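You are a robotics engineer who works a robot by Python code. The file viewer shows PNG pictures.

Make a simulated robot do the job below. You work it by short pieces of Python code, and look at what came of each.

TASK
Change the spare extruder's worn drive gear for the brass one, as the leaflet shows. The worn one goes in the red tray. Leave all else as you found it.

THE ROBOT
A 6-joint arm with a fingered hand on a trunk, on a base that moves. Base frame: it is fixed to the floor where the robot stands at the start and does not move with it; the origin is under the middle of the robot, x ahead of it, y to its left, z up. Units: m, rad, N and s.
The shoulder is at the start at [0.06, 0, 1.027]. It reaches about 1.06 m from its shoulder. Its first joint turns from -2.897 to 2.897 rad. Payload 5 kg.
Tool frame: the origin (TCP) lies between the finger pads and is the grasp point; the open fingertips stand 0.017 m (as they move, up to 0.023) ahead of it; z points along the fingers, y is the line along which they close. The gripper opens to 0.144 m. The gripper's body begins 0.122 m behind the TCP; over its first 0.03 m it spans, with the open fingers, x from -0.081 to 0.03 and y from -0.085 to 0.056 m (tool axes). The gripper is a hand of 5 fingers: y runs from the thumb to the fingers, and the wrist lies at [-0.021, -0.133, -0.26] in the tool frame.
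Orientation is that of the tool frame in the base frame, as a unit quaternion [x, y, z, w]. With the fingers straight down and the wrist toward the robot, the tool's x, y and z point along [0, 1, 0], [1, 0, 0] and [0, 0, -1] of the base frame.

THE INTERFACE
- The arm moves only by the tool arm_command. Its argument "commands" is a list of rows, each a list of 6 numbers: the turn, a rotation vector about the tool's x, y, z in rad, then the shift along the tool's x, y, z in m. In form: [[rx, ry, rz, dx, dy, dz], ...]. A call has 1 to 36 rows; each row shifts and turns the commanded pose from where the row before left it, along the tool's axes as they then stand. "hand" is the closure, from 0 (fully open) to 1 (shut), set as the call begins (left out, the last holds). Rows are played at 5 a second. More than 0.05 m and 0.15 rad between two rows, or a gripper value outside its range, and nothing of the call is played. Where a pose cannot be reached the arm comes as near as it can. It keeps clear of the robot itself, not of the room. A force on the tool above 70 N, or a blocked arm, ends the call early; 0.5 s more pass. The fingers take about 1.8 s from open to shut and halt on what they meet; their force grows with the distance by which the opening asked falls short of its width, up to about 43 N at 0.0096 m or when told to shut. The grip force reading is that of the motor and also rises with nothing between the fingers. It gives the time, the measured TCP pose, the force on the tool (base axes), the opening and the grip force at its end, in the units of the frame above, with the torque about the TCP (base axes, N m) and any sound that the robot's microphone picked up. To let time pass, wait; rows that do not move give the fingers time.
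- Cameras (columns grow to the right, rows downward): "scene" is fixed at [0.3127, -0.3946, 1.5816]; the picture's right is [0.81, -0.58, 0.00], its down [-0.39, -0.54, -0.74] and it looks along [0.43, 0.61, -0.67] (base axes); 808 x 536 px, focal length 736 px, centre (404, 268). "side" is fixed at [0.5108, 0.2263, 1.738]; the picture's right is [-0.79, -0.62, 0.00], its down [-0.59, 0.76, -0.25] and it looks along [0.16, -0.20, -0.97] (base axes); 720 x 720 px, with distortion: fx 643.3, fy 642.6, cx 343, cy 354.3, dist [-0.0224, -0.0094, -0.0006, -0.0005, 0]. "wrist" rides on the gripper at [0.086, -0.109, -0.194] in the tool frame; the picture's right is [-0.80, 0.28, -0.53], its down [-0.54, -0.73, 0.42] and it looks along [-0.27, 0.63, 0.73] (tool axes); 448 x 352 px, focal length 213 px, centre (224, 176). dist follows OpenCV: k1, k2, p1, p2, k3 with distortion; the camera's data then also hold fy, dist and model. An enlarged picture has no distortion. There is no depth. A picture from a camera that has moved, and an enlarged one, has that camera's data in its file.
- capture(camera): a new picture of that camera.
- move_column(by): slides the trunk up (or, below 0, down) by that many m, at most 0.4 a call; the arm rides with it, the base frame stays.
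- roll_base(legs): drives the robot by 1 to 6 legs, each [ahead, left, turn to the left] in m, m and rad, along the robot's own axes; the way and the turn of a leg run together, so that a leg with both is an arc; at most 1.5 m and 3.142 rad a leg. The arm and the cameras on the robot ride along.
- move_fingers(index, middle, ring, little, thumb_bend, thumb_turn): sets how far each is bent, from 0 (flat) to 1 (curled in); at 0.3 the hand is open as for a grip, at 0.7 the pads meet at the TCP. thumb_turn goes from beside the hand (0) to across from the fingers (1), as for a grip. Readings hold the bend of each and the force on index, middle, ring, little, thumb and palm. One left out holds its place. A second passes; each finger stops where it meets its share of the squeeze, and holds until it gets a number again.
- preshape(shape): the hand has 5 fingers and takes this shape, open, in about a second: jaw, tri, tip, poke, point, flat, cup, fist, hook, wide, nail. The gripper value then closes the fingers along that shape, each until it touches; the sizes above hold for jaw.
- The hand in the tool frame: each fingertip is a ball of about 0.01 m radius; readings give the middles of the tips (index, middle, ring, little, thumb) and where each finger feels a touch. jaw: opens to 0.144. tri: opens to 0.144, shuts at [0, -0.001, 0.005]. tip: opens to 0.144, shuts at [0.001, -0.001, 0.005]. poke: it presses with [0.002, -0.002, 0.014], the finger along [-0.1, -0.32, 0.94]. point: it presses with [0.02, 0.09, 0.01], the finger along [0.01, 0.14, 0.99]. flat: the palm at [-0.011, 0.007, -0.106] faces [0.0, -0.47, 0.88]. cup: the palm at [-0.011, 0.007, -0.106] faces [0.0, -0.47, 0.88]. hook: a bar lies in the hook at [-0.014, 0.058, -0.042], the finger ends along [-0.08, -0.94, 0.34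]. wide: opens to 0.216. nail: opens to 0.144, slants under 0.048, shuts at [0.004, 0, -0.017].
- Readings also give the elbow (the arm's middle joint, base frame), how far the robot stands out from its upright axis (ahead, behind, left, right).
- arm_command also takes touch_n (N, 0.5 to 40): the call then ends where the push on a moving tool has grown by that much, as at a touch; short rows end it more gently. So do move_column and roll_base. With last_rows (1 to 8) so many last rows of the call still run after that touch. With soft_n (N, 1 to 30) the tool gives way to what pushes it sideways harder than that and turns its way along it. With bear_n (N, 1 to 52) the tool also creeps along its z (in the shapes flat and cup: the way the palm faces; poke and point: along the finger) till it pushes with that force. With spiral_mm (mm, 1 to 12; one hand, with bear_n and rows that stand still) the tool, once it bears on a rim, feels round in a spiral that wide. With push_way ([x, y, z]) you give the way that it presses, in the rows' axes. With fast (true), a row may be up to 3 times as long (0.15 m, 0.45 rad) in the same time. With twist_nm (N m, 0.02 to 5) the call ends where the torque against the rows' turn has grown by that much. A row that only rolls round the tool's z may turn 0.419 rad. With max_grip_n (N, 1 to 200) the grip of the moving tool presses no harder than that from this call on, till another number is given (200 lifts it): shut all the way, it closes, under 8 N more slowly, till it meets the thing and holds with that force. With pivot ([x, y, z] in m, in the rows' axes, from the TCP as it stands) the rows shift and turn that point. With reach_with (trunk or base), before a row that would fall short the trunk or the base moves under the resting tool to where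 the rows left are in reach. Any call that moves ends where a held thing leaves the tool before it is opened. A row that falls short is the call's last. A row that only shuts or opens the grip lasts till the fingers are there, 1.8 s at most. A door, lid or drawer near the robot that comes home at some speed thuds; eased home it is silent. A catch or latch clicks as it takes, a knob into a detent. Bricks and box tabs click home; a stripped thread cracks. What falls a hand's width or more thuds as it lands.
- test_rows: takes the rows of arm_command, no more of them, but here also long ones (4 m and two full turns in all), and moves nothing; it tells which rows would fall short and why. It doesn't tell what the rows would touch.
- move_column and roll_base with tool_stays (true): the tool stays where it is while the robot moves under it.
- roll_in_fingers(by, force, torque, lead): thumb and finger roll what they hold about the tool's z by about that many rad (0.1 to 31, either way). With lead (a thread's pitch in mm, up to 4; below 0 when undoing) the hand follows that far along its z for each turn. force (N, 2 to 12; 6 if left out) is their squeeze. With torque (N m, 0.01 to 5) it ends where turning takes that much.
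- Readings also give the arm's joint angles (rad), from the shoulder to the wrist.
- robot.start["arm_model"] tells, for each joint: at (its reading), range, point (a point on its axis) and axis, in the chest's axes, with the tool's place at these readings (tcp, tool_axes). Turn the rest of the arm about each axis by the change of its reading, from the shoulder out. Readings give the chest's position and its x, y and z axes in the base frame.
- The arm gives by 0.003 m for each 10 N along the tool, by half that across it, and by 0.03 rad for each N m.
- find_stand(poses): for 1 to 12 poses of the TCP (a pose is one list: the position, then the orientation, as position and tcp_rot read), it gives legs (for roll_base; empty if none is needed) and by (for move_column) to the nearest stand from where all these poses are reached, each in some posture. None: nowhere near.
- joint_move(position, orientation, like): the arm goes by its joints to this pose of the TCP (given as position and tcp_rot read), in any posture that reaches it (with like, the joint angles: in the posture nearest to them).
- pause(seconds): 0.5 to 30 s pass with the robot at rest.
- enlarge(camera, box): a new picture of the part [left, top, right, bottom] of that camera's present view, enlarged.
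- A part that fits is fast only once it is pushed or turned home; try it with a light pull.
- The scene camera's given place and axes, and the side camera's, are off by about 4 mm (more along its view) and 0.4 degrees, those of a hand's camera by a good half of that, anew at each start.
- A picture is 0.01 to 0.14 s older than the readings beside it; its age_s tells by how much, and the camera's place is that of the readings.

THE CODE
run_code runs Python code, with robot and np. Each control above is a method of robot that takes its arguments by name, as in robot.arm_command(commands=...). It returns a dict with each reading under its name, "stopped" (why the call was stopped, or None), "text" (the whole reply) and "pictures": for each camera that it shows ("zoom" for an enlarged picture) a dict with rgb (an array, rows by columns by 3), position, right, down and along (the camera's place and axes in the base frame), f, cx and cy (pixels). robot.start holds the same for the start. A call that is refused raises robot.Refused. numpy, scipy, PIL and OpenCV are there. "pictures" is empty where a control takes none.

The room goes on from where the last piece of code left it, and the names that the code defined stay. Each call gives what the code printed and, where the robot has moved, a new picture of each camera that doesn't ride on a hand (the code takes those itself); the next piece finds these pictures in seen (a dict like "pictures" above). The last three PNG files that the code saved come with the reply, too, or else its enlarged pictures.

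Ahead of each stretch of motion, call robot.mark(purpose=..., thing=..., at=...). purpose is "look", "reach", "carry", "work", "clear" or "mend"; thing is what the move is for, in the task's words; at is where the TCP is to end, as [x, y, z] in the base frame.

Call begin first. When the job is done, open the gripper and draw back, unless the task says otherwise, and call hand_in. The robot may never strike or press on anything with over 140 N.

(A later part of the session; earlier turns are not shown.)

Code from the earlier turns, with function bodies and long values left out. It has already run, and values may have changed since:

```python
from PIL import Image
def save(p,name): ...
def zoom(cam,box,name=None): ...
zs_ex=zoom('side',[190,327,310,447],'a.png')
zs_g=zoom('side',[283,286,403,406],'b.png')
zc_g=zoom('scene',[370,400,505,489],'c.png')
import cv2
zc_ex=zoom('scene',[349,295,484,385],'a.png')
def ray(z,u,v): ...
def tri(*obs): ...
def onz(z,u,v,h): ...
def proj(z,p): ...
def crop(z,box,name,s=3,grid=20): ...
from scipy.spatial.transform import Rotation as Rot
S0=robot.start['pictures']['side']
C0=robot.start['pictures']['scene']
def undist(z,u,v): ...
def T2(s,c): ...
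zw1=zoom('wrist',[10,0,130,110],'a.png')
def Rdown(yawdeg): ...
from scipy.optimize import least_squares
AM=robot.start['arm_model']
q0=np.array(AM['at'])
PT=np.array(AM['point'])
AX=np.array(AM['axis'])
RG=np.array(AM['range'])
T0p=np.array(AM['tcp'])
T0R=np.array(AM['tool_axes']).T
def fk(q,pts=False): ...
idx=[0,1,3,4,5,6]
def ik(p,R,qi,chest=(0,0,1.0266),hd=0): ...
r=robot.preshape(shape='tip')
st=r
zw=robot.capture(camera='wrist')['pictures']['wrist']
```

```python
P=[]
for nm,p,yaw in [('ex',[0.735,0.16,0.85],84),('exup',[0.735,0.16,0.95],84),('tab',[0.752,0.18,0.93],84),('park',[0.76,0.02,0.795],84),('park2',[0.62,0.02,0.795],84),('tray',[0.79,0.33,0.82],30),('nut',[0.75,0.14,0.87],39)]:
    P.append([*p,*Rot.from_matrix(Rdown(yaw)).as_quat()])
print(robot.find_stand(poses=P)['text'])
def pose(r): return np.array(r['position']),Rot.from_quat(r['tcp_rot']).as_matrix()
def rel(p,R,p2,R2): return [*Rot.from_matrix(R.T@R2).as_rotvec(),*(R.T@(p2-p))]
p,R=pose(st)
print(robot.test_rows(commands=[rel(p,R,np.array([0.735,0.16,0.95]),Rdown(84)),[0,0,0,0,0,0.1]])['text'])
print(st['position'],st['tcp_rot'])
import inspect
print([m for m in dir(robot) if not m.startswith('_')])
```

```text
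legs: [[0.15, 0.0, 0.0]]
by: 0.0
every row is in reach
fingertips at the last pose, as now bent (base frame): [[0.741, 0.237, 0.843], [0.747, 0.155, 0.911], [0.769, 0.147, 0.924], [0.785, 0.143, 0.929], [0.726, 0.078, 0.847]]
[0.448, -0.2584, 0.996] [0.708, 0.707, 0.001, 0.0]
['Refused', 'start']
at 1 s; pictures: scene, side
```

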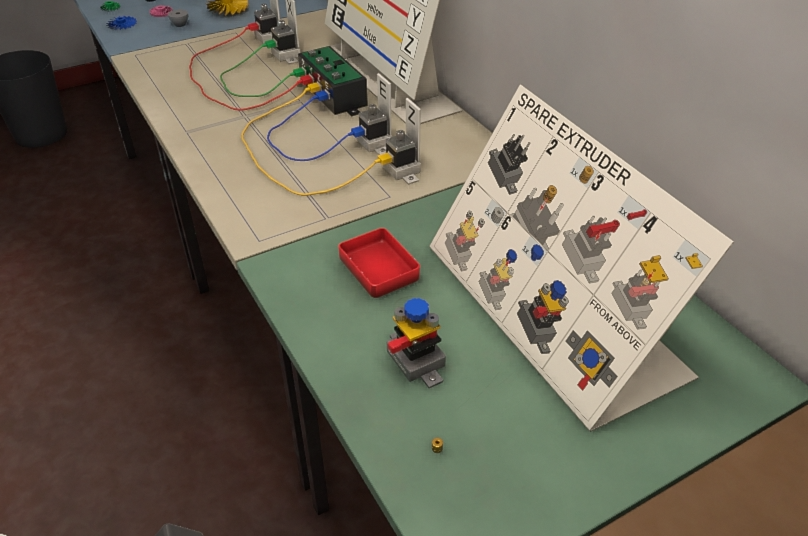

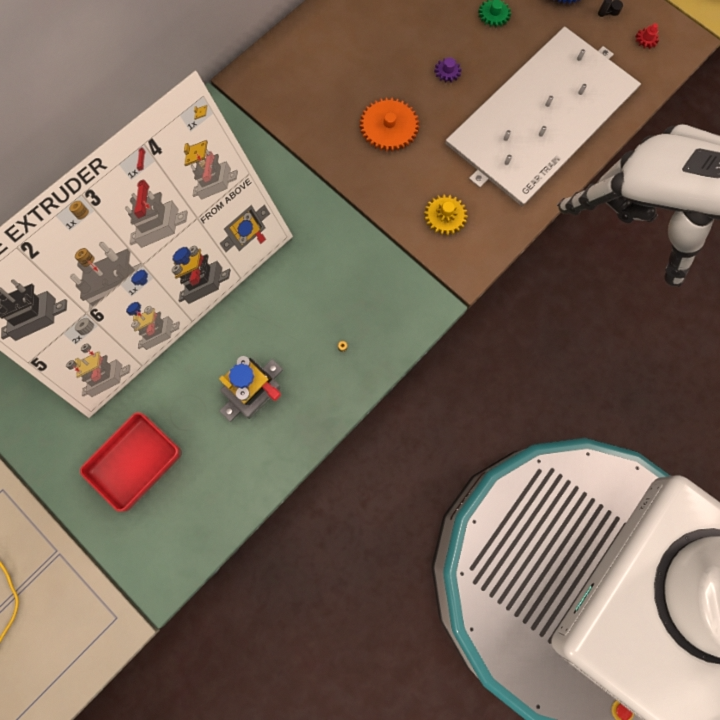

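```python
LOG=[]
def upd(r,show=True):
    global st
    st=r;LOG.append(r)
    if show:
        p,R=pose(r)
        yaw=np.degrees(np.arctan2(R[1,1],R[0,1]))
        ft=np.array(r['fingertips'])
        print(f"t={r['time_s']} p={p} yaw={yaw:.1f} z_ax={R[:,2]} F={r['contact_force']} T={r['torque']} w={r['width']} ff={r['finger_force']} fs={r['finger forces']} stop={r['stopped']}")
        print('   index',ft[0],'thumb',ft[4])
        known=('time_s','position','tcp_rot','contact_force','torque','width','finger_force','shape','bend','finger forces','fingertips','joint angles','elbow','trunk travel','robot x','stands out','chest')
        for l in r['text'].split('\n'):
            if not l.startswith(known): print('   >',l)
    return r
def path_rows(way,R2=None,vmax=0.04,wmax=0.13,acc=0.012,rnd=0.02,p0=None,R0=None,rot_span=(0,1),vend=None):
    """smooth rows through way points (world); corners rounded; orientation slerped over rot_span of the length"""
    p,R=pose(st)
    if p0 is not None: p=np.array(p0,float)
    if R0 is not None: R=R0
    if R2 is None: R2=R
    W=[p]+[np.array(w,float) for w in way]
    pts=[W[0]]
    for i in range(1,len(W)-1):
        a,b,c=W[i-1],W[i],W[i+1]
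        rr=rnd[i-1] if hasattr(rnd,'__len__') else rnd
        d1=min(rr,np.linalg.norm(b-a)*(1 if i==1 else 0.5));d2=min(rr,np.linalg.norm(c-b)*(1 if i==len(W)-2 else 0.5))
        s=b+(a-b)/np.linalg.norm(a-b)*d1;e=b+(c-b)/np.linalg.norm(c-b)*d2
        for t in np.linspace(0,1,12): pts.append((1-t)**2*s+2*t*(1-t)*b+t*t*e)
    pts.append(W[-1]);pts=np.array(pts)
    L=np.r_[0,np.cumsum(np.linalg.norm(np.diff(pts,axis=0),axis=1))];T=max(L[-1],1e-9)
    rv=Rot.from_matrix(R.T@R2).as_rotvec();ang=np.linalg.norm(rv)
    span=rot_span[1]-rot_span[0]
    for n in range(1,37):
        k=np.arange(n)
        v=np.minimum(np.minimum(acc*(k+1),(vend or acc)*(n-k)),vmax)
        if v.sum()<T: continue
        u=np.r_[0,np.cumsum(v)]/v.sum()
        w=np.clip((u-rot_span[0])/span,0,1)
        if ang*np.diff(w).max()<=wmax: break
    else: raise Exception('too long')
    rows=[];pp,RR=p,R
    for ui,wi in zip(u[1:],w[1:]):
        q=np.array([np.interp(ui*T,L,pts[:,j]) for j in range(3)]);Rq=R@Rot.from_rotvec(rv*wi).as_matrix()
        rows.append([float(x) for x in rel(pp,RR,q,Rq)]);pp,RR=q,Rq
    return rows
def go(way,R2=None,hand=None,pk={},extra=[],**kw):
    rows=path_rows(way,R2,**pk)+extra
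    if hand is not None: kw['hand']=float(hand)
    return upd(robot.arm_command(commands=rows,**kw))
def hw(w): return 1-w/0.144
WV=[]  # wrist views with tool poses
def wzoom(pt,half=37,name=None):
    w=robot.capture(camera='wrist')['pictures']['wrist']
    u,v=proj(w,pt);hx=half;hy=half*352/448
    u=np.clip(u,hx,448-hx);v=np.clip(v,hy,352-hy)
    z=zoom('wrist',[int(u-hx),int(v-hy),int(u+hx),int(v+hy)],name);z['tool']=pose(st);WV.append(z);return z
def fzoom(cam,pt,name=None,k=1):
    z0=S0 if cam=='side' else C0
    u,v=proj(z0,pt)
    hx,hy=(60*k,60*k) if cam=='side' else (67*k,44.5*k)
    z=zoom(cam,[int(u-hx),int(v-hy),int(u+hx),int(v+hy)],name);z['tool']=pose(st);return z
upd(st)
w_a=wzoom([0.735,0.16,0.85]);w_a2=wzoom([0.668,0.023,0.795])
robot.mark(purpose='reach',thing='blue knob of the spare extruder',at=[0.735,0.16,0.885])
upd(robot.roll_base(legs=[[0.15,0,0]]))
print(st['robot x, y, heading'],st['chest position'])
w_b=wzoom([0.735,0.16,0.85],name='a.png');w_b2=wzoom([0.668,0.023,0.795],name='b.png')
rows=path_rows([[0.735,0.16,0.96],[0.735,0.16,0.925]],Rdown(84.15),rnd=0.05,rot_span=(0,0.93))
print(len(rows),robot.test_rows(commands=rows)['text'])
```

```text
t=0.9 p=[ 0.448  -0.2584  0.996 ] yaw=-0.1 z_ax=[ 0.0014  0.0014 -1.    ] F=[1.6, -1.0, -0.7] T=[-0.02, -0.03, 0.01] w=0.14 ff=0.0 fs=[0.1, 0.0, 0.0, 0.0, 0.1, 0.0] stop=None
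   index [0.0012 0.0755 0.0064] thumb [-0.0005 -0.0832  0.0027]
t=2.6 p=[ 0.598  -0.2589  0.9952] yaw=-0.1 z_ax=[-0.0014  0.0014 -1.    ] F=[0.6, -0.4, 0.5] T=[0.01, 0.0, -0.01] w=0.14 ff=0.0 fs=[0.0, 0.1, 0.0, 0.1, 0.0, 0.0] stop=None
   index [0.0012 0.0755 0.0064] thumb [-0.0005 -0.0832  0.0027]
[0.1478, 0.0019, 0.001] [0.1494, -0.0008, 1.027]
15 every row is in reach
fingertips at the last pose, as now bent (base frame): [[0.741, 0.236, 0.92], [0.746, 0.154, 0.992], [0.768, 0.146, 1.004], [0.784, 0.143, 1.013], [0.726, 0.078, 0.923]]
at 3 s; pictures: scene, side, a.png, b.png
```

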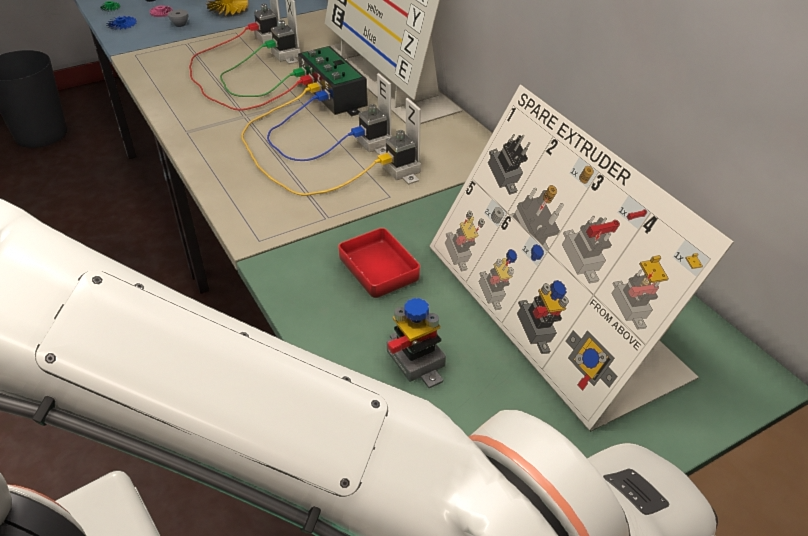

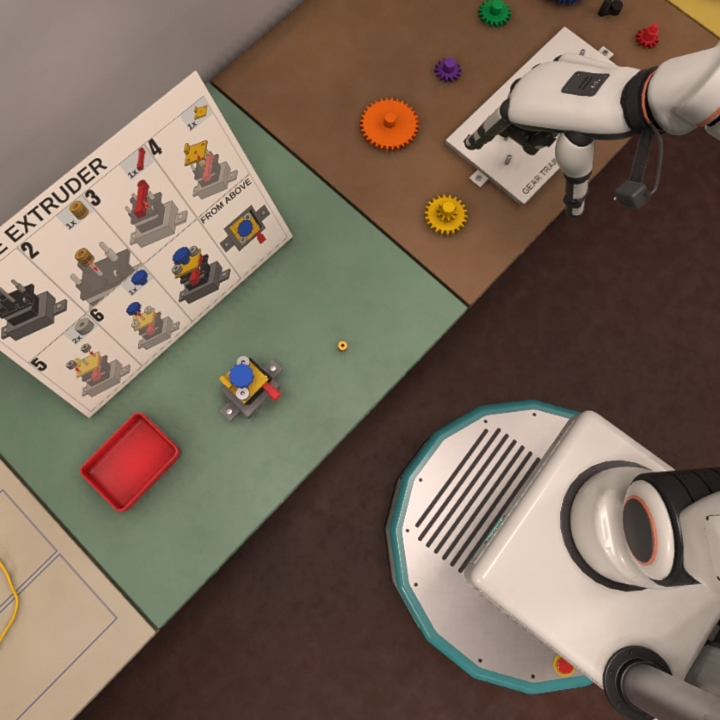

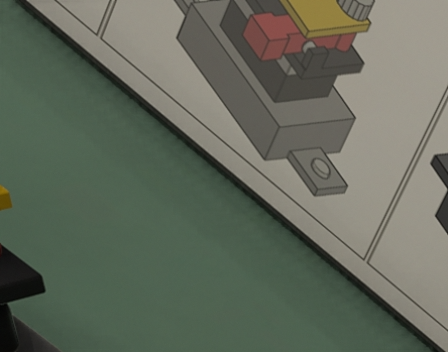

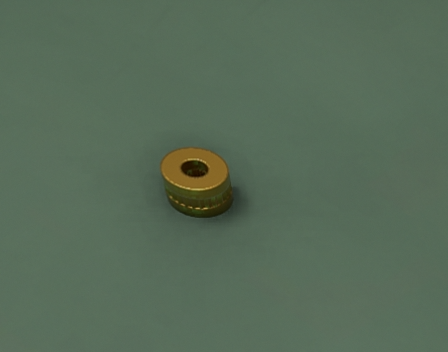

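```python
upd(robot.arm_command(commands=rows,hand=hw(0.052)))
print(st['joint angles'],st['chest position'])
K0=np.array([0.735,0.16,0.89])
s1=fzoom('side',K0,'a.png');c1=fzoom('scene',K0+[0,0,0.01],'b.png');w1=wzoom(K0,60,'c.png')
```

```text
t=6.6 p=[0.7346 0.1594 0.9258] yaw=84.2 z_ax=[ 0.0019 -0.0021 -1.    ] F=[-0.2, 0.2, -0.4] T=[-0.02, -0.01, -0.05] w=0.0533 ff=0.1 fs=[0.1, 0.0, 0.0, 0.1, 0.1, 0.0] stop=None
   index [0.0004 0.0358 0.0051] thumb [ 0.0003 -0.0368  0.0041]
   > joints allow a turn about the tool's z of: [0.873, -0.873]
[-0.047, 0.33, 0.0, 1.74, 0.375, 1.285, -2.138] [0.1497, 0.0013, 1.0274]
at 7 s; pictures: scene, side, a.png, b.png, c.png
```

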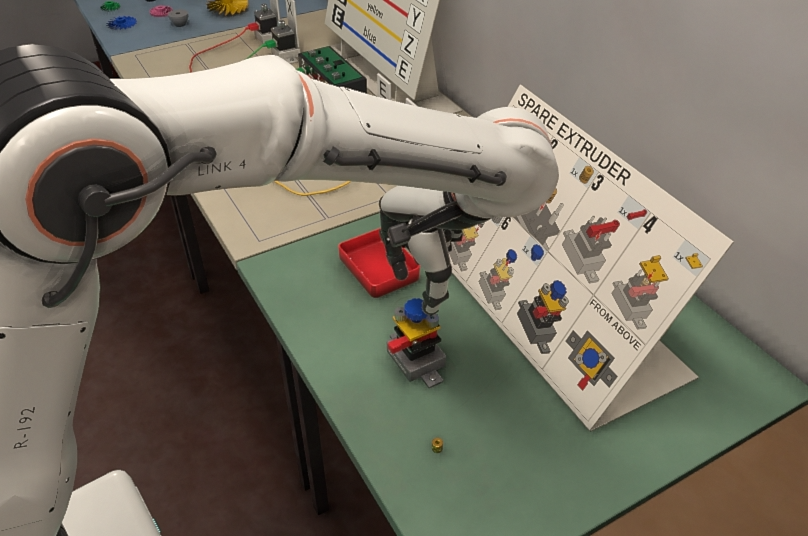

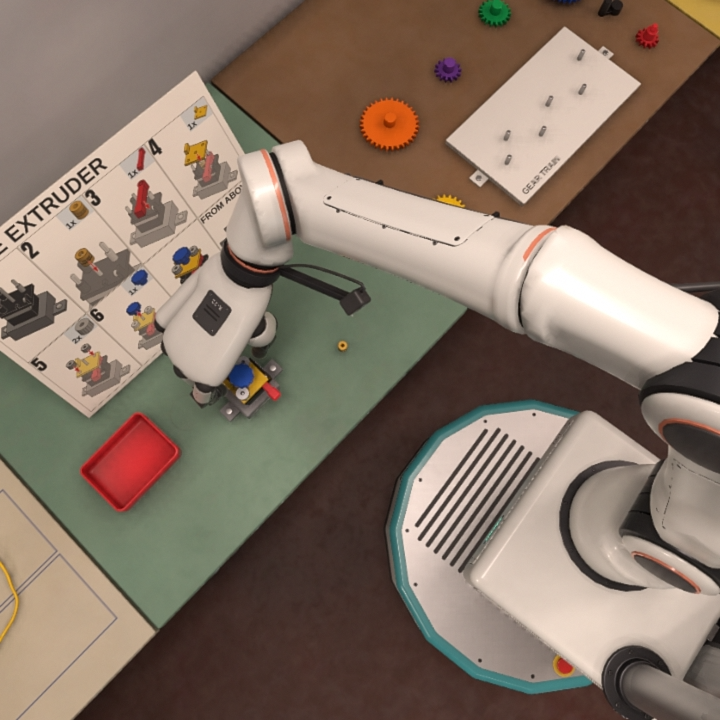

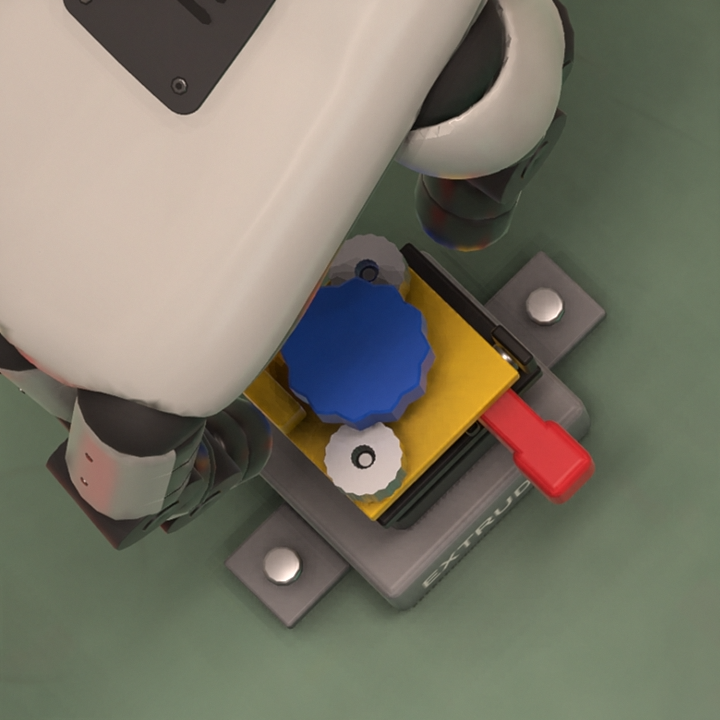

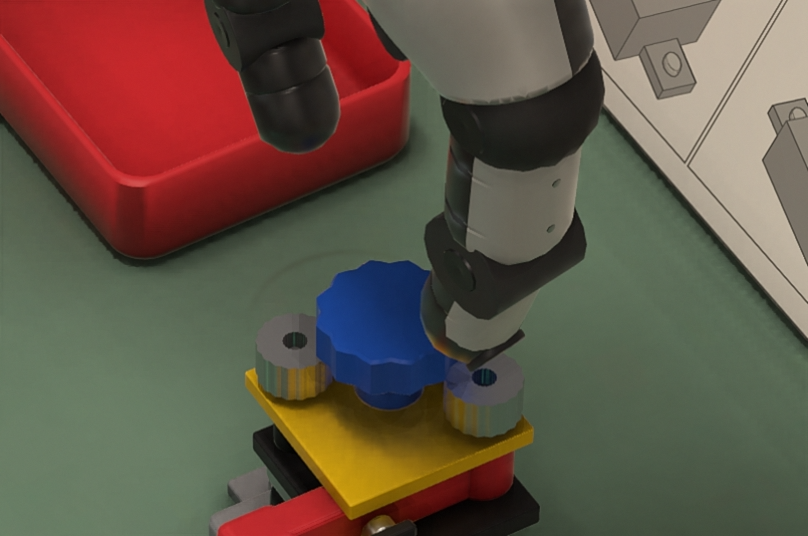

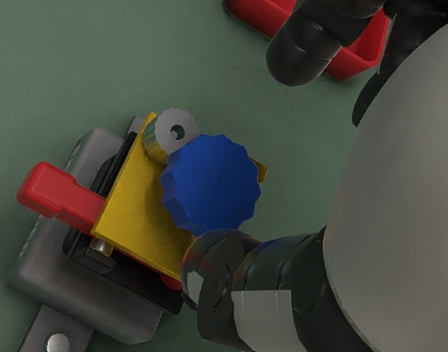

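```python
def tips(r=None):
    r=r or st
    p,R=pose(r);ft=np.array(r['fingertips']);return p+R@ft[0],p+R@ft[4]
def dist(z,p): return (np.array(p)-z['position'])@z['along']
def ovl(z,box,name,s=3,spheres=[],pts=[],lines=[],grid=20,gain=1.0):
    l,t,r,b=box
    im=z['rgb'][t:b,l:r].astype(float)
    if gain!=1: im=255*(im/255)**(1/gain)
    im=np.ascontiguousarray(cv2.resize(im.astype(np.uint8),None,fx=s,fy=s,interpolation=cv2.INTER_CUBIC))
    def P(p):
        u,v=proj(z,p);return (int(round((u-l+0.5)*s*8)),int(round((v-t+0.5)*s*8)))
    for c,rad in spheres:
        cv2.circle(im,P(c),int(rad*z['f']/dist(z,c)*s*8),(0,255,0),1,cv2.LINE_AA,3);cv2.circle(im,P(c),16,(0,255,0),-1,cv2.LINE_AA,3)
    for p in pts: cv2.circle(im,P(p),16,(255,0,255),-1,cv2.LINE_AA,3)
    for ln in lines:
        for a,b_ in zip(ln[:-1],ln[1:]): cv2.line(im,P(a),P(b_),(0,255,255),1,cv2.LINE_AA,3)
    if grid:
        for x in range((l//grid+1)*grid,r,grid):
            X=int((x-l+0.5)*s);cv2.line(im,(X,0),(X,8),(255,255,255),1);cv2.putText(im,str(x),(X-12,20),0,0.35,(255,255,255),1)
        for y in range((t//grid+1)*grid,b,grid):
            Y=int((y-t+0.5)*s);cv2.line(im,(0,Y),(8,Y),(255,255,255),1);cv2.putText(im,str(y),(10,Y+4),0,0.35,(255,255,255),1)
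    if name: Image.fromarray(im).save(name)
    return im
ti,tt=tips();st1=st
print(ti,tt)
for z in (s1,c1,w1): print(proj(z,ti),proj(z,tt))
sp=[(ti,0.01),(tt,0.01)]
ovl(s1,(140,120,560,540),'a.png',2,sp,gain=1.6)
ovl(c1,(200,20,600,420),'b.png',2,sp,gain=1.6)
ovl(w1,(0,0,448,352),'c.png',2,sp,gain=1.6)
```

```text
[0.7379 0.195  0.9206] [0.7306 0.1228 0.9218]
[225.9388 445.6185] [465.3892 209.6941]
[323.6391 111.5162] [495.5684 308.4865]
[302.6131  61.651 ] [231.0274 272.2403]
at 7 s; pictures: a.png, b.png, c.png
```

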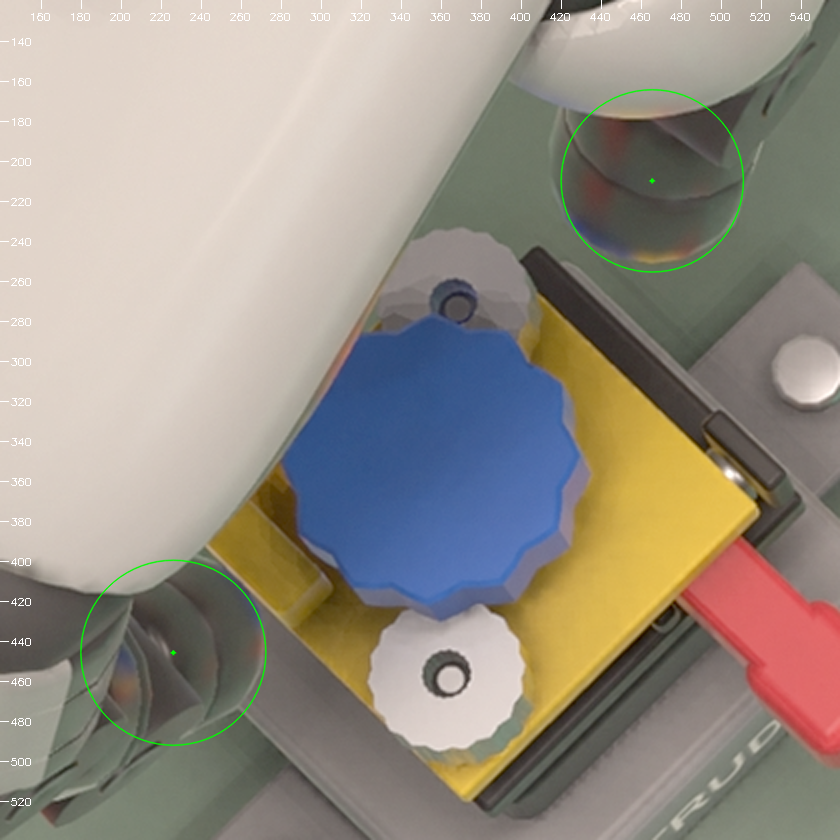

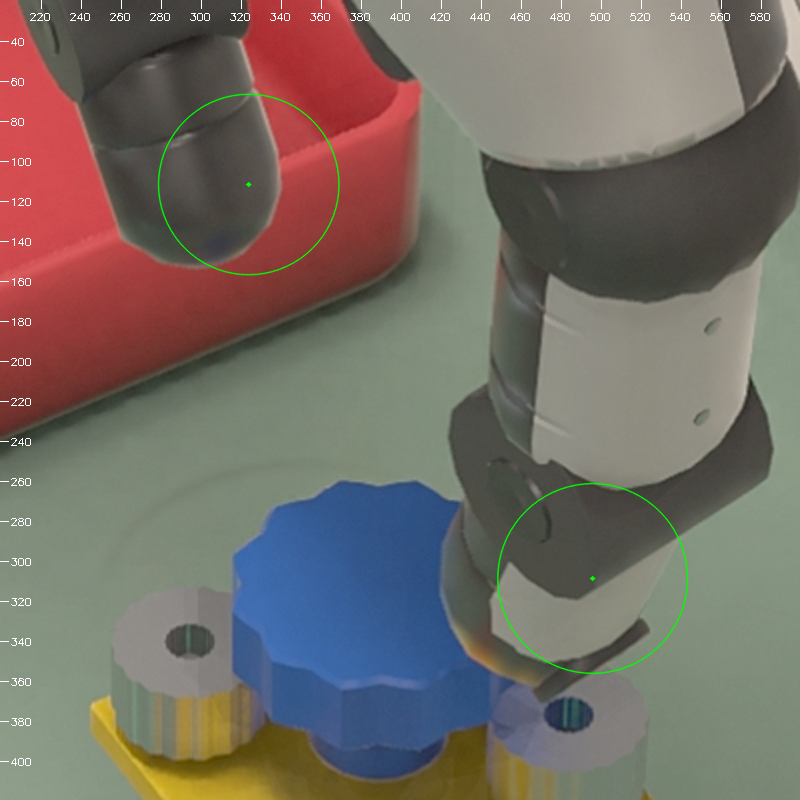

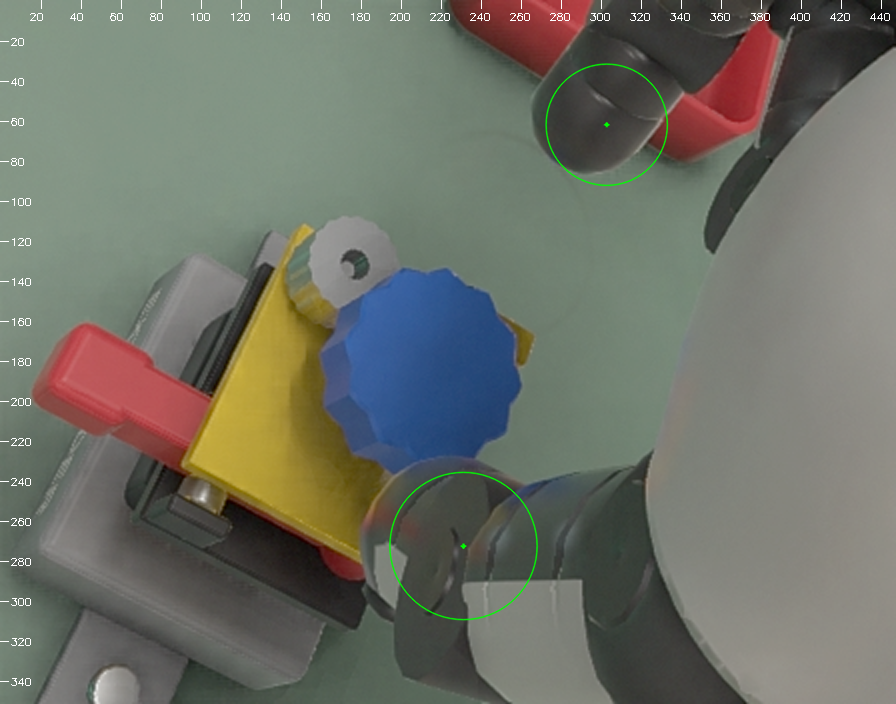

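```python
w2=wzoom([0.722,0.165,0.868],37)
ovl(w2,(0,0,448,352),'a.png',2,gain=1.4)
ovl(w_a2,(120,80,330,270),'b.png',3,gain=1.4)
ovl(zw1,(60,0,330,330),'c.png',3,gain=1.4)
zw1['tool']=pose(robot.start)
```

```text
at 7 s; pictures: a.png, b.png, c.png
```

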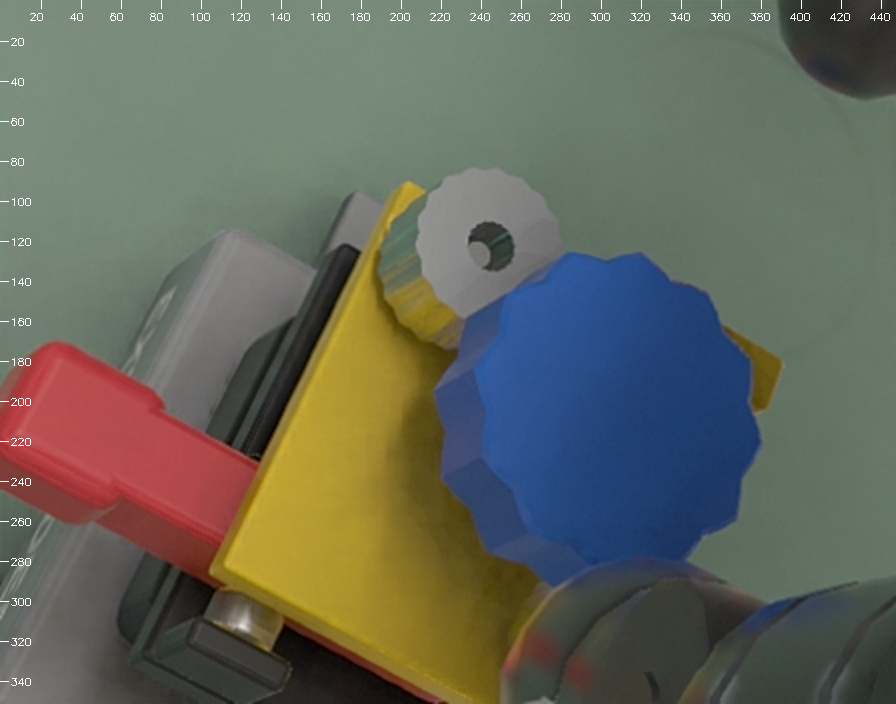

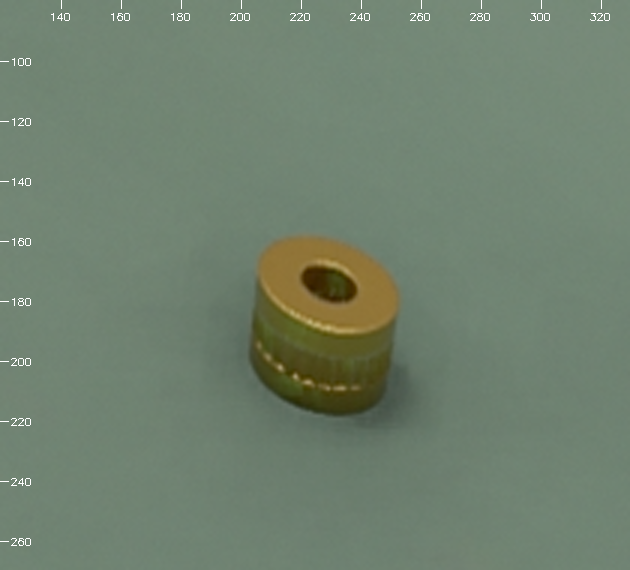

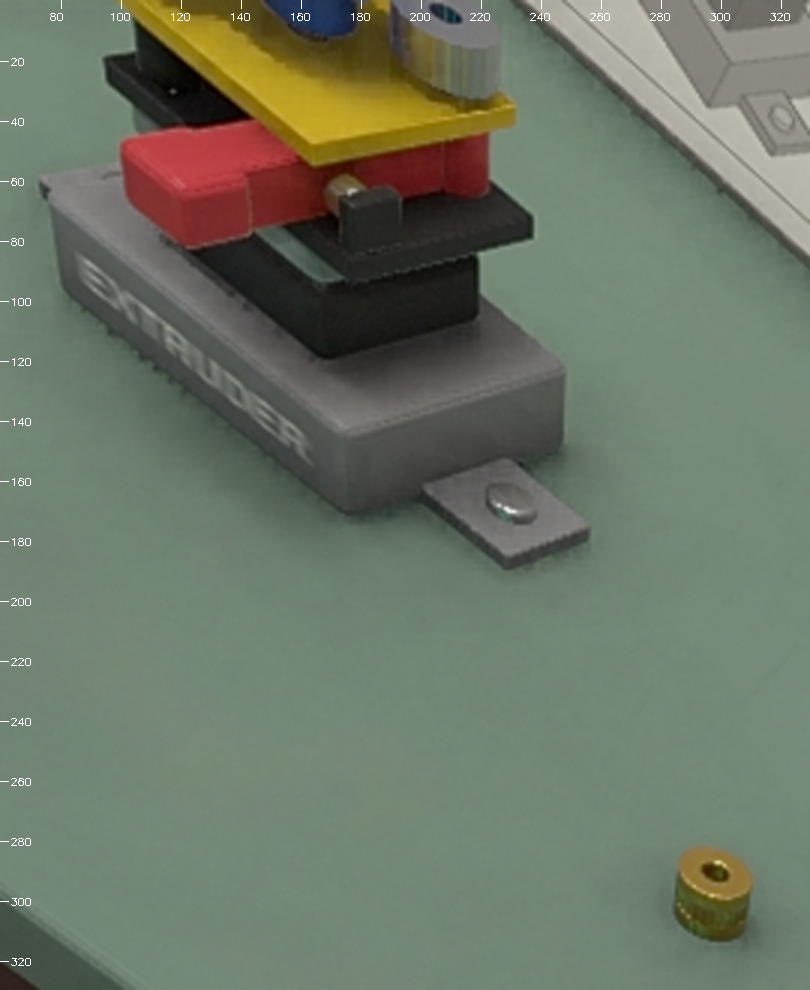

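```python
def camtype(z):
    if np.allclose(z['position'],S0['position'],atol=1e-3): return 'side'
    if np.allclose(z['position'],C0['position'],atol=1e-3): return 'scene'
    return 'wrist'
CAL={k:np.zeros(6) for k in ('side','scene','wrist')}
def cal(z,C=None):
    C=C or CAL;c=C[camtype(z)]
    B=np.column_stack([z['right'],z['down'],z['along']])
    U,_,Vt=np.linalg.svd(B);B=U@Vt
    B2=B@Rot.from_rotvec(c[3:]).as_matrix()
    o=dict(z);o['position']=np.array(z['position'])+B@c[:3];o['right'],o['down'],o['along']=B2.T
    return o
OBS=[('knob',zs_ex,307,289,1.5),('knob',zc_ex,405,70,1.5),('knob',w2,311,208,2),
('nA',zs_ex,318.5,209.5,1),('nA',zc_ex,498,134.5,1),('nA',zw1,208.5,5,1.5),
('nB',zs_ex,314.5,395.5,1),('nB',zc_ex,310.5,98,1),('nB',w2,245.5,122,1),
('cf',zs_ex,470,314,1.5),('cf',zc_ex,366,262,1.5),('cf',w2,111,284,1.5),('cf',zw1,164,48,1.5),
('cB',zs_ex,323,457,2),('cB',zc_ex,263,130,2),('cB',w2,204,89,2),
('riv',zs_ex,497,246,1.5),('riv',zc_ex,500.5,490,1.5),('riv',zw1,230,166,1.5),('riv',w1,57,342,2),
('gear',zs_g,357,356,1),('gear',zc_g,404,254,1),('gear',zw1,298,290,1.5),('gear',w_a2,229.5,174,2),('gear',w_b2,194.5,168.5,2)]
KN=[(tt,s1,464,203,3),(ti,s1,230,444,4),(ti,c1,298,111,2),(tt,c1,470,309,3),(ti,w1,294,58,1.5),(tt,w1,222,269,3)]
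PTS={}
def BA(verbose=True):
    names=sorted({o[0] for o in OBS})
    init=[]
    for n in names:
        init.append(PTS[n] if n in PTS else tri(*[(cal(z),u,v) for m,z,u,v,s in OBS if m==n])[0])
    def un(x):
        C={'side':x[0:6],'scene':x[6:12],'wrist':x[12:18]}
        return C,{n:x[18+3*i:21+3*i] for i,n in enumerate(names)}
    def f(x):
        C,Pp=un(x);r=[];cache={}
        def cz(z):
            if id(z) not in cache: cache[id(z)]=cal(z,C)
            return cache[id(z)]
        for n,z,u,v,s in OBS: r+=list((proj(cz(z),Pp[n])-[u,v])/s)
        for p,z,u,v,s in KN: r+=list((proj(cz(z),p)-[u,v])/s)
        for k,s in (('side',1),('scene',1),('wrist',0.6)):
            r+=list(C[k][:3]/(np.array([0.003,0.003,0.006])*s))+list(C[k][3:]/(0.005*s))
        r.append((Pp['nA'][2]-Pp['nB'][2])/0.0002);r.append((Pp['cf'][2]-Pp['cB'][2])/0.0004)
        r+=list((Pp['knob'][:2]-(Pp['nA'][:2]+Pp['nB'][:2])/2)/0.0004)
        return np.array(r)
    x0=np.r_[CAL['side'],CAL['scene'],CAL['wrist'],np.concatenate(init)]
    s=least_squares(f,x0,x_scale=1e-3,loss='soft_l1')
    C,Pp=un(s.x);CAL.update(C);PTS.update(Pp)
    cov=np.linalg.inv(s.jac.T@s.jac);sd=np.sqrt(np.diag(cov))
    if verbose:
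        for k in C: print(k,C[k])
        for i,n in enumerate(names): print(n,Pp[n],sd[18+3*i:21+3*i])
        for n,z,u,v,sg in OBS:
            e=proj(cal(z),Pp[n])-[u,v]
            if np.abs(e).max()>1.5*sg: print('res',n,camtype(z),e)
        for p,z,u,v,sg in KN: print('kn',camtype(z),np.round(proj(cal(z),p)-[u,v],1))
BA()
print(np.linalg.norm(PTS['nA']-PTS['nB']))
zl=zoom('scene',[520,130,654,219])
ovl(zl,(100,190,460,460),'a.png',3,grid=20)
ovl(zc_g,(350,215,460,330),'b.png',6,gain=1.4)
```

```text
side [-0.0004 -0.0001 -0.0025 -0.002   0.0015  0.0018]
scene [ 0.0021 -0.     -0.0008 -0.0001  0.0037  0.0019]
wrist [ 0.0028  0.0015 -0.001   0.0029 -0.0005 -0.0036]
cB [0.7163 0.1858 0.8587] [0.0006 0.0007 0.0012]
cf [0.7113 0.1382 0.8586] [0.0006 0.0006 0.0012]
gear [0.6697 0.022  0.7958] [0.0008 0.0006 0.0016]
knob [0.7376 0.1596 0.8867] [0.0006 0.0006 0.0011]
nA [0.7513 0.1425 0.8721] [0.0006 0.0005 0.001 ]
nB [0.7237 0.1768 0.8721] [0.0005 0.0006 0.001 ]
riv [0.7325 0.1139 0.7891] [0.0007 0.0006 0.0015]
res knob wrist [-0.8081 -3.7808]
res cf side [-0.2144 -2.4367]
kn side [-1.2  0.5]
kn side [-5.5 -4.8]
kn scene [-0.1  0.2]
kn scene [-0.5 -1.4]
kn wrist [0.3 1.1]
kn wrist [-1.6 -1.4]
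0.04404593432830007
at 7 s; pictures: a.png, b.png
```

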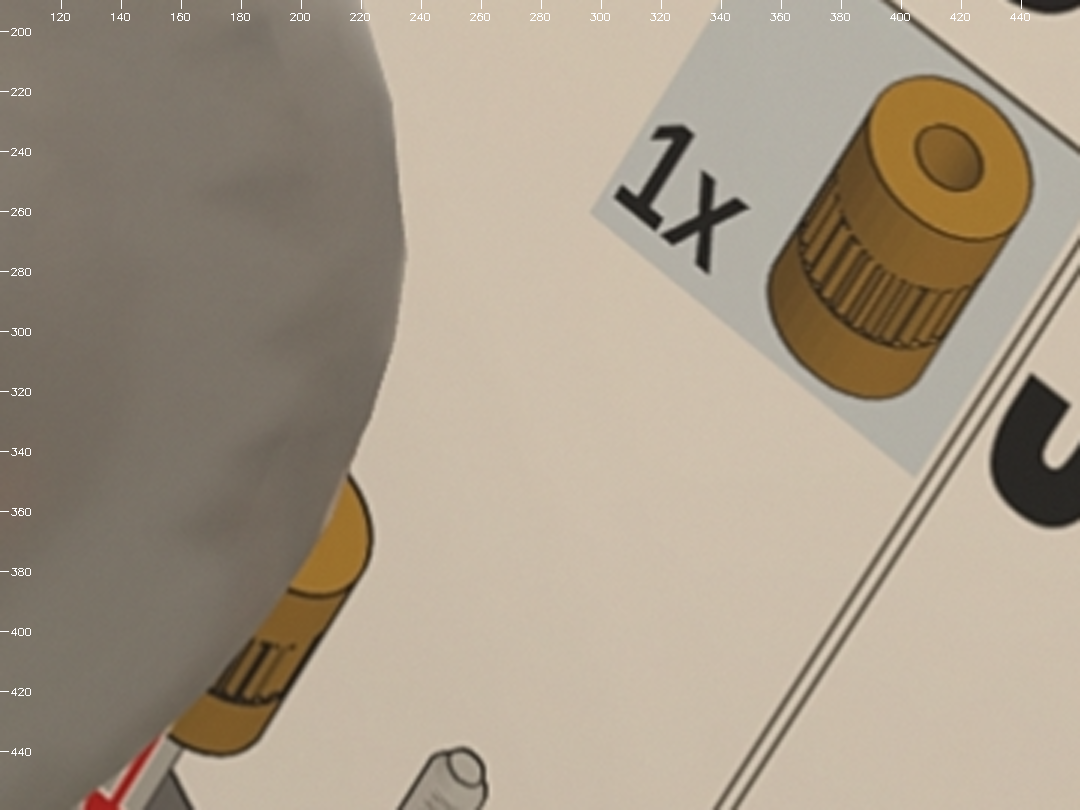

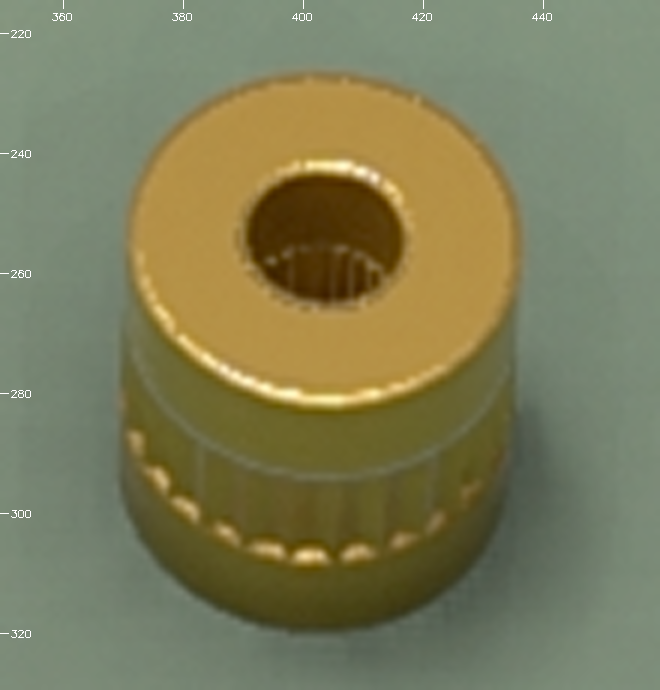

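```python
print('tab',tri((cal(zs_ex),175,309),(cal(w2),391,181)))
YAW=84.15
d=PTS['nA']-PTS['nB'];print(np.degrees(np.arctan2(d[1],d[0]))+135, np.degrees(np.arctan2(*(PTS['cB']-PTS['cf'])[[1,0]])))
YAW=83.9
R84=Rdown(YAW)
KC=np.array([0.7375,0.1596])
robot.mark(purpose='reach',thing='blue knob',at=[*KC,0.8875])
go([[*KC,0.91],[*KC,0.8875]],R84,pk=dict(acc=0.006,vmax=0.015,rnd=0.008),touch_n=6)
upd(robot.arm_command(commands=[[0]*6]*3,hand=1.0,max_grip_n=18))
s2=fzoom('side',K0,'a.png');c2=fzoom('scene',K0,'b.png');w3=wzoom(K0,50,'c.png')
```

```text
tab (array([0.7633, 0.1807, 0.8685]), [array([-0.,  0., -0.]), array([ 0., -0.,  0.])])
83.89974846889021 84.02265175921723
t=8.5 p=[0.7372 0.1601 0.8876] yaw=84.2 z_ax=[-0.0001 -0.002  -1.    ] F=[0.3, -0.3, 0.0] T=[0.01, 0.01, 0.01] w=0.0533 ff=0.0 fs=[0.0, 0.0, 0.0, 0.1, 0.0, 0.0] stop=None
   index [0.0004 0.0358 0.0051] thumb [ 0.0003 -0.0368  0.0041]
   > joints allow a turn about the tool's z of: [0.873, -0.873]
t=10.8 p=[0.7369 0.1599 0.8875] yaw=84.2 z_ax=[-0.0001 -0.002  -1.    ] F=[-2.3, 0.4, -0.9] T=[0.05, 0.0, 0.02] w=0.0307 ff=15.7 fs=[13.9, 0.0, 0.0, 0.0, 13.6, 0.1] stop=None
   index [0.0002 0.0239 0.005 ] thumb [ 0.0001 -0.0248  0.0039]
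   > mean force: [-0.58, 0.21, 0.04]
   > touch: [[-0.0008, 0.0185, 0.0048], -, -, -, [-0.0012, -0.0157, 0.0027]]
   > joints allow a turn about the tool's z of: [0.873, -0.873]
at 11 s; pictures: scene, side, a.png, b.png, c.png
```

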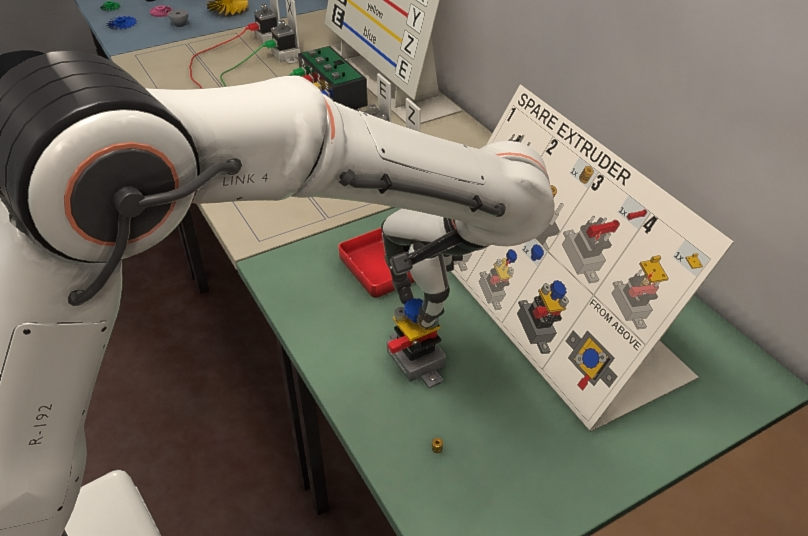

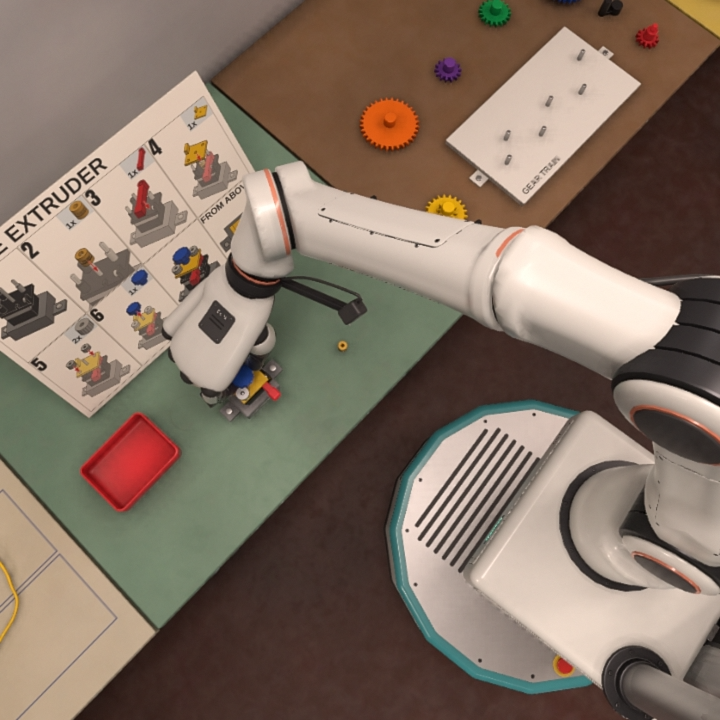

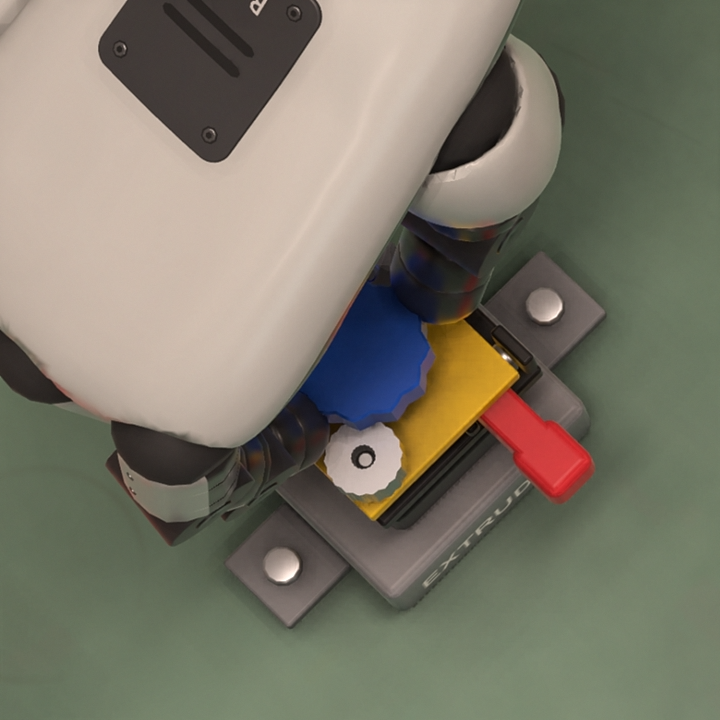

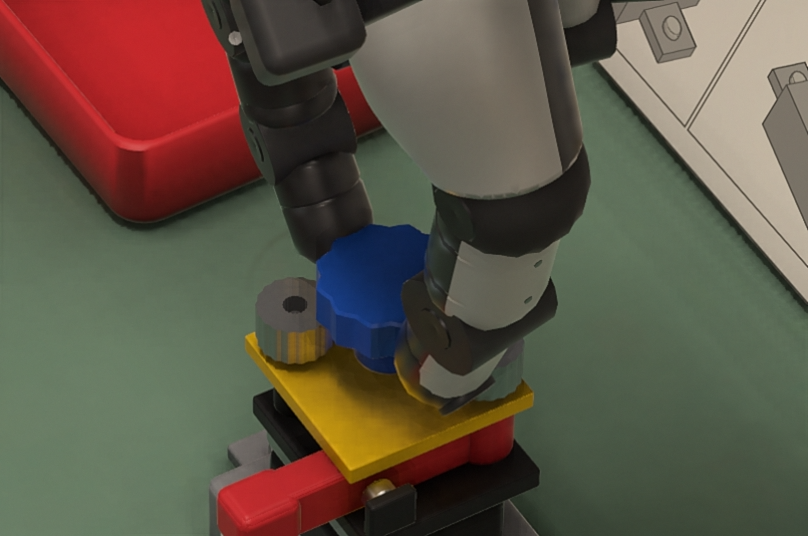

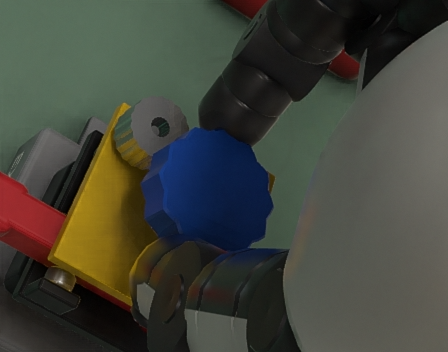

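```python
knob_grasp=st; knob_w=w3
robot.mark(purpose='work',thing='pull the blue knob off the shaft',at=[0.7369,0.1599,0.9225])
upd(robot.arm_command(commands=[[0,0,0,0,0,-d] for d in (0.001,0.002,0.002,0.003,0.004,0.005,0.005,0.005,0.005,0.003)],touch_n=22))
s2=fzoom('side',K0,'a.png');c2=fzoom('scene',K0,'b.png');w4=wzoom(K0+[0,0,0.02],50,'c.png')
```

```text
t=13.2 p=[0.7374 0.1597 0.9222] yaw=84.2 z_ax=[ 0.0039 -0.0022 -1.    ] F=[0.1, -0.3, 0.0] T=[0.03, 0.01, -0.01] w=0.0299 ff=17.6 fs=[14.8, 0.0, 0.0, 0.0, 14.9, 0.0] stop=None
   index [0.0002 0.0239 0.005 ] thumb [-0.0002 -0.0238  0.0043]
   > touch: [[-0.0012, 0.0183, 0.0042], -, -, -, [-0.0007, -0.0164, 0.0044]]
   > joints allow a turn about the tool's z of: [0.873, -0.873]
   > heard: pop
at 13 s; pictures: scene, side, a.png, b.png, c.png
```

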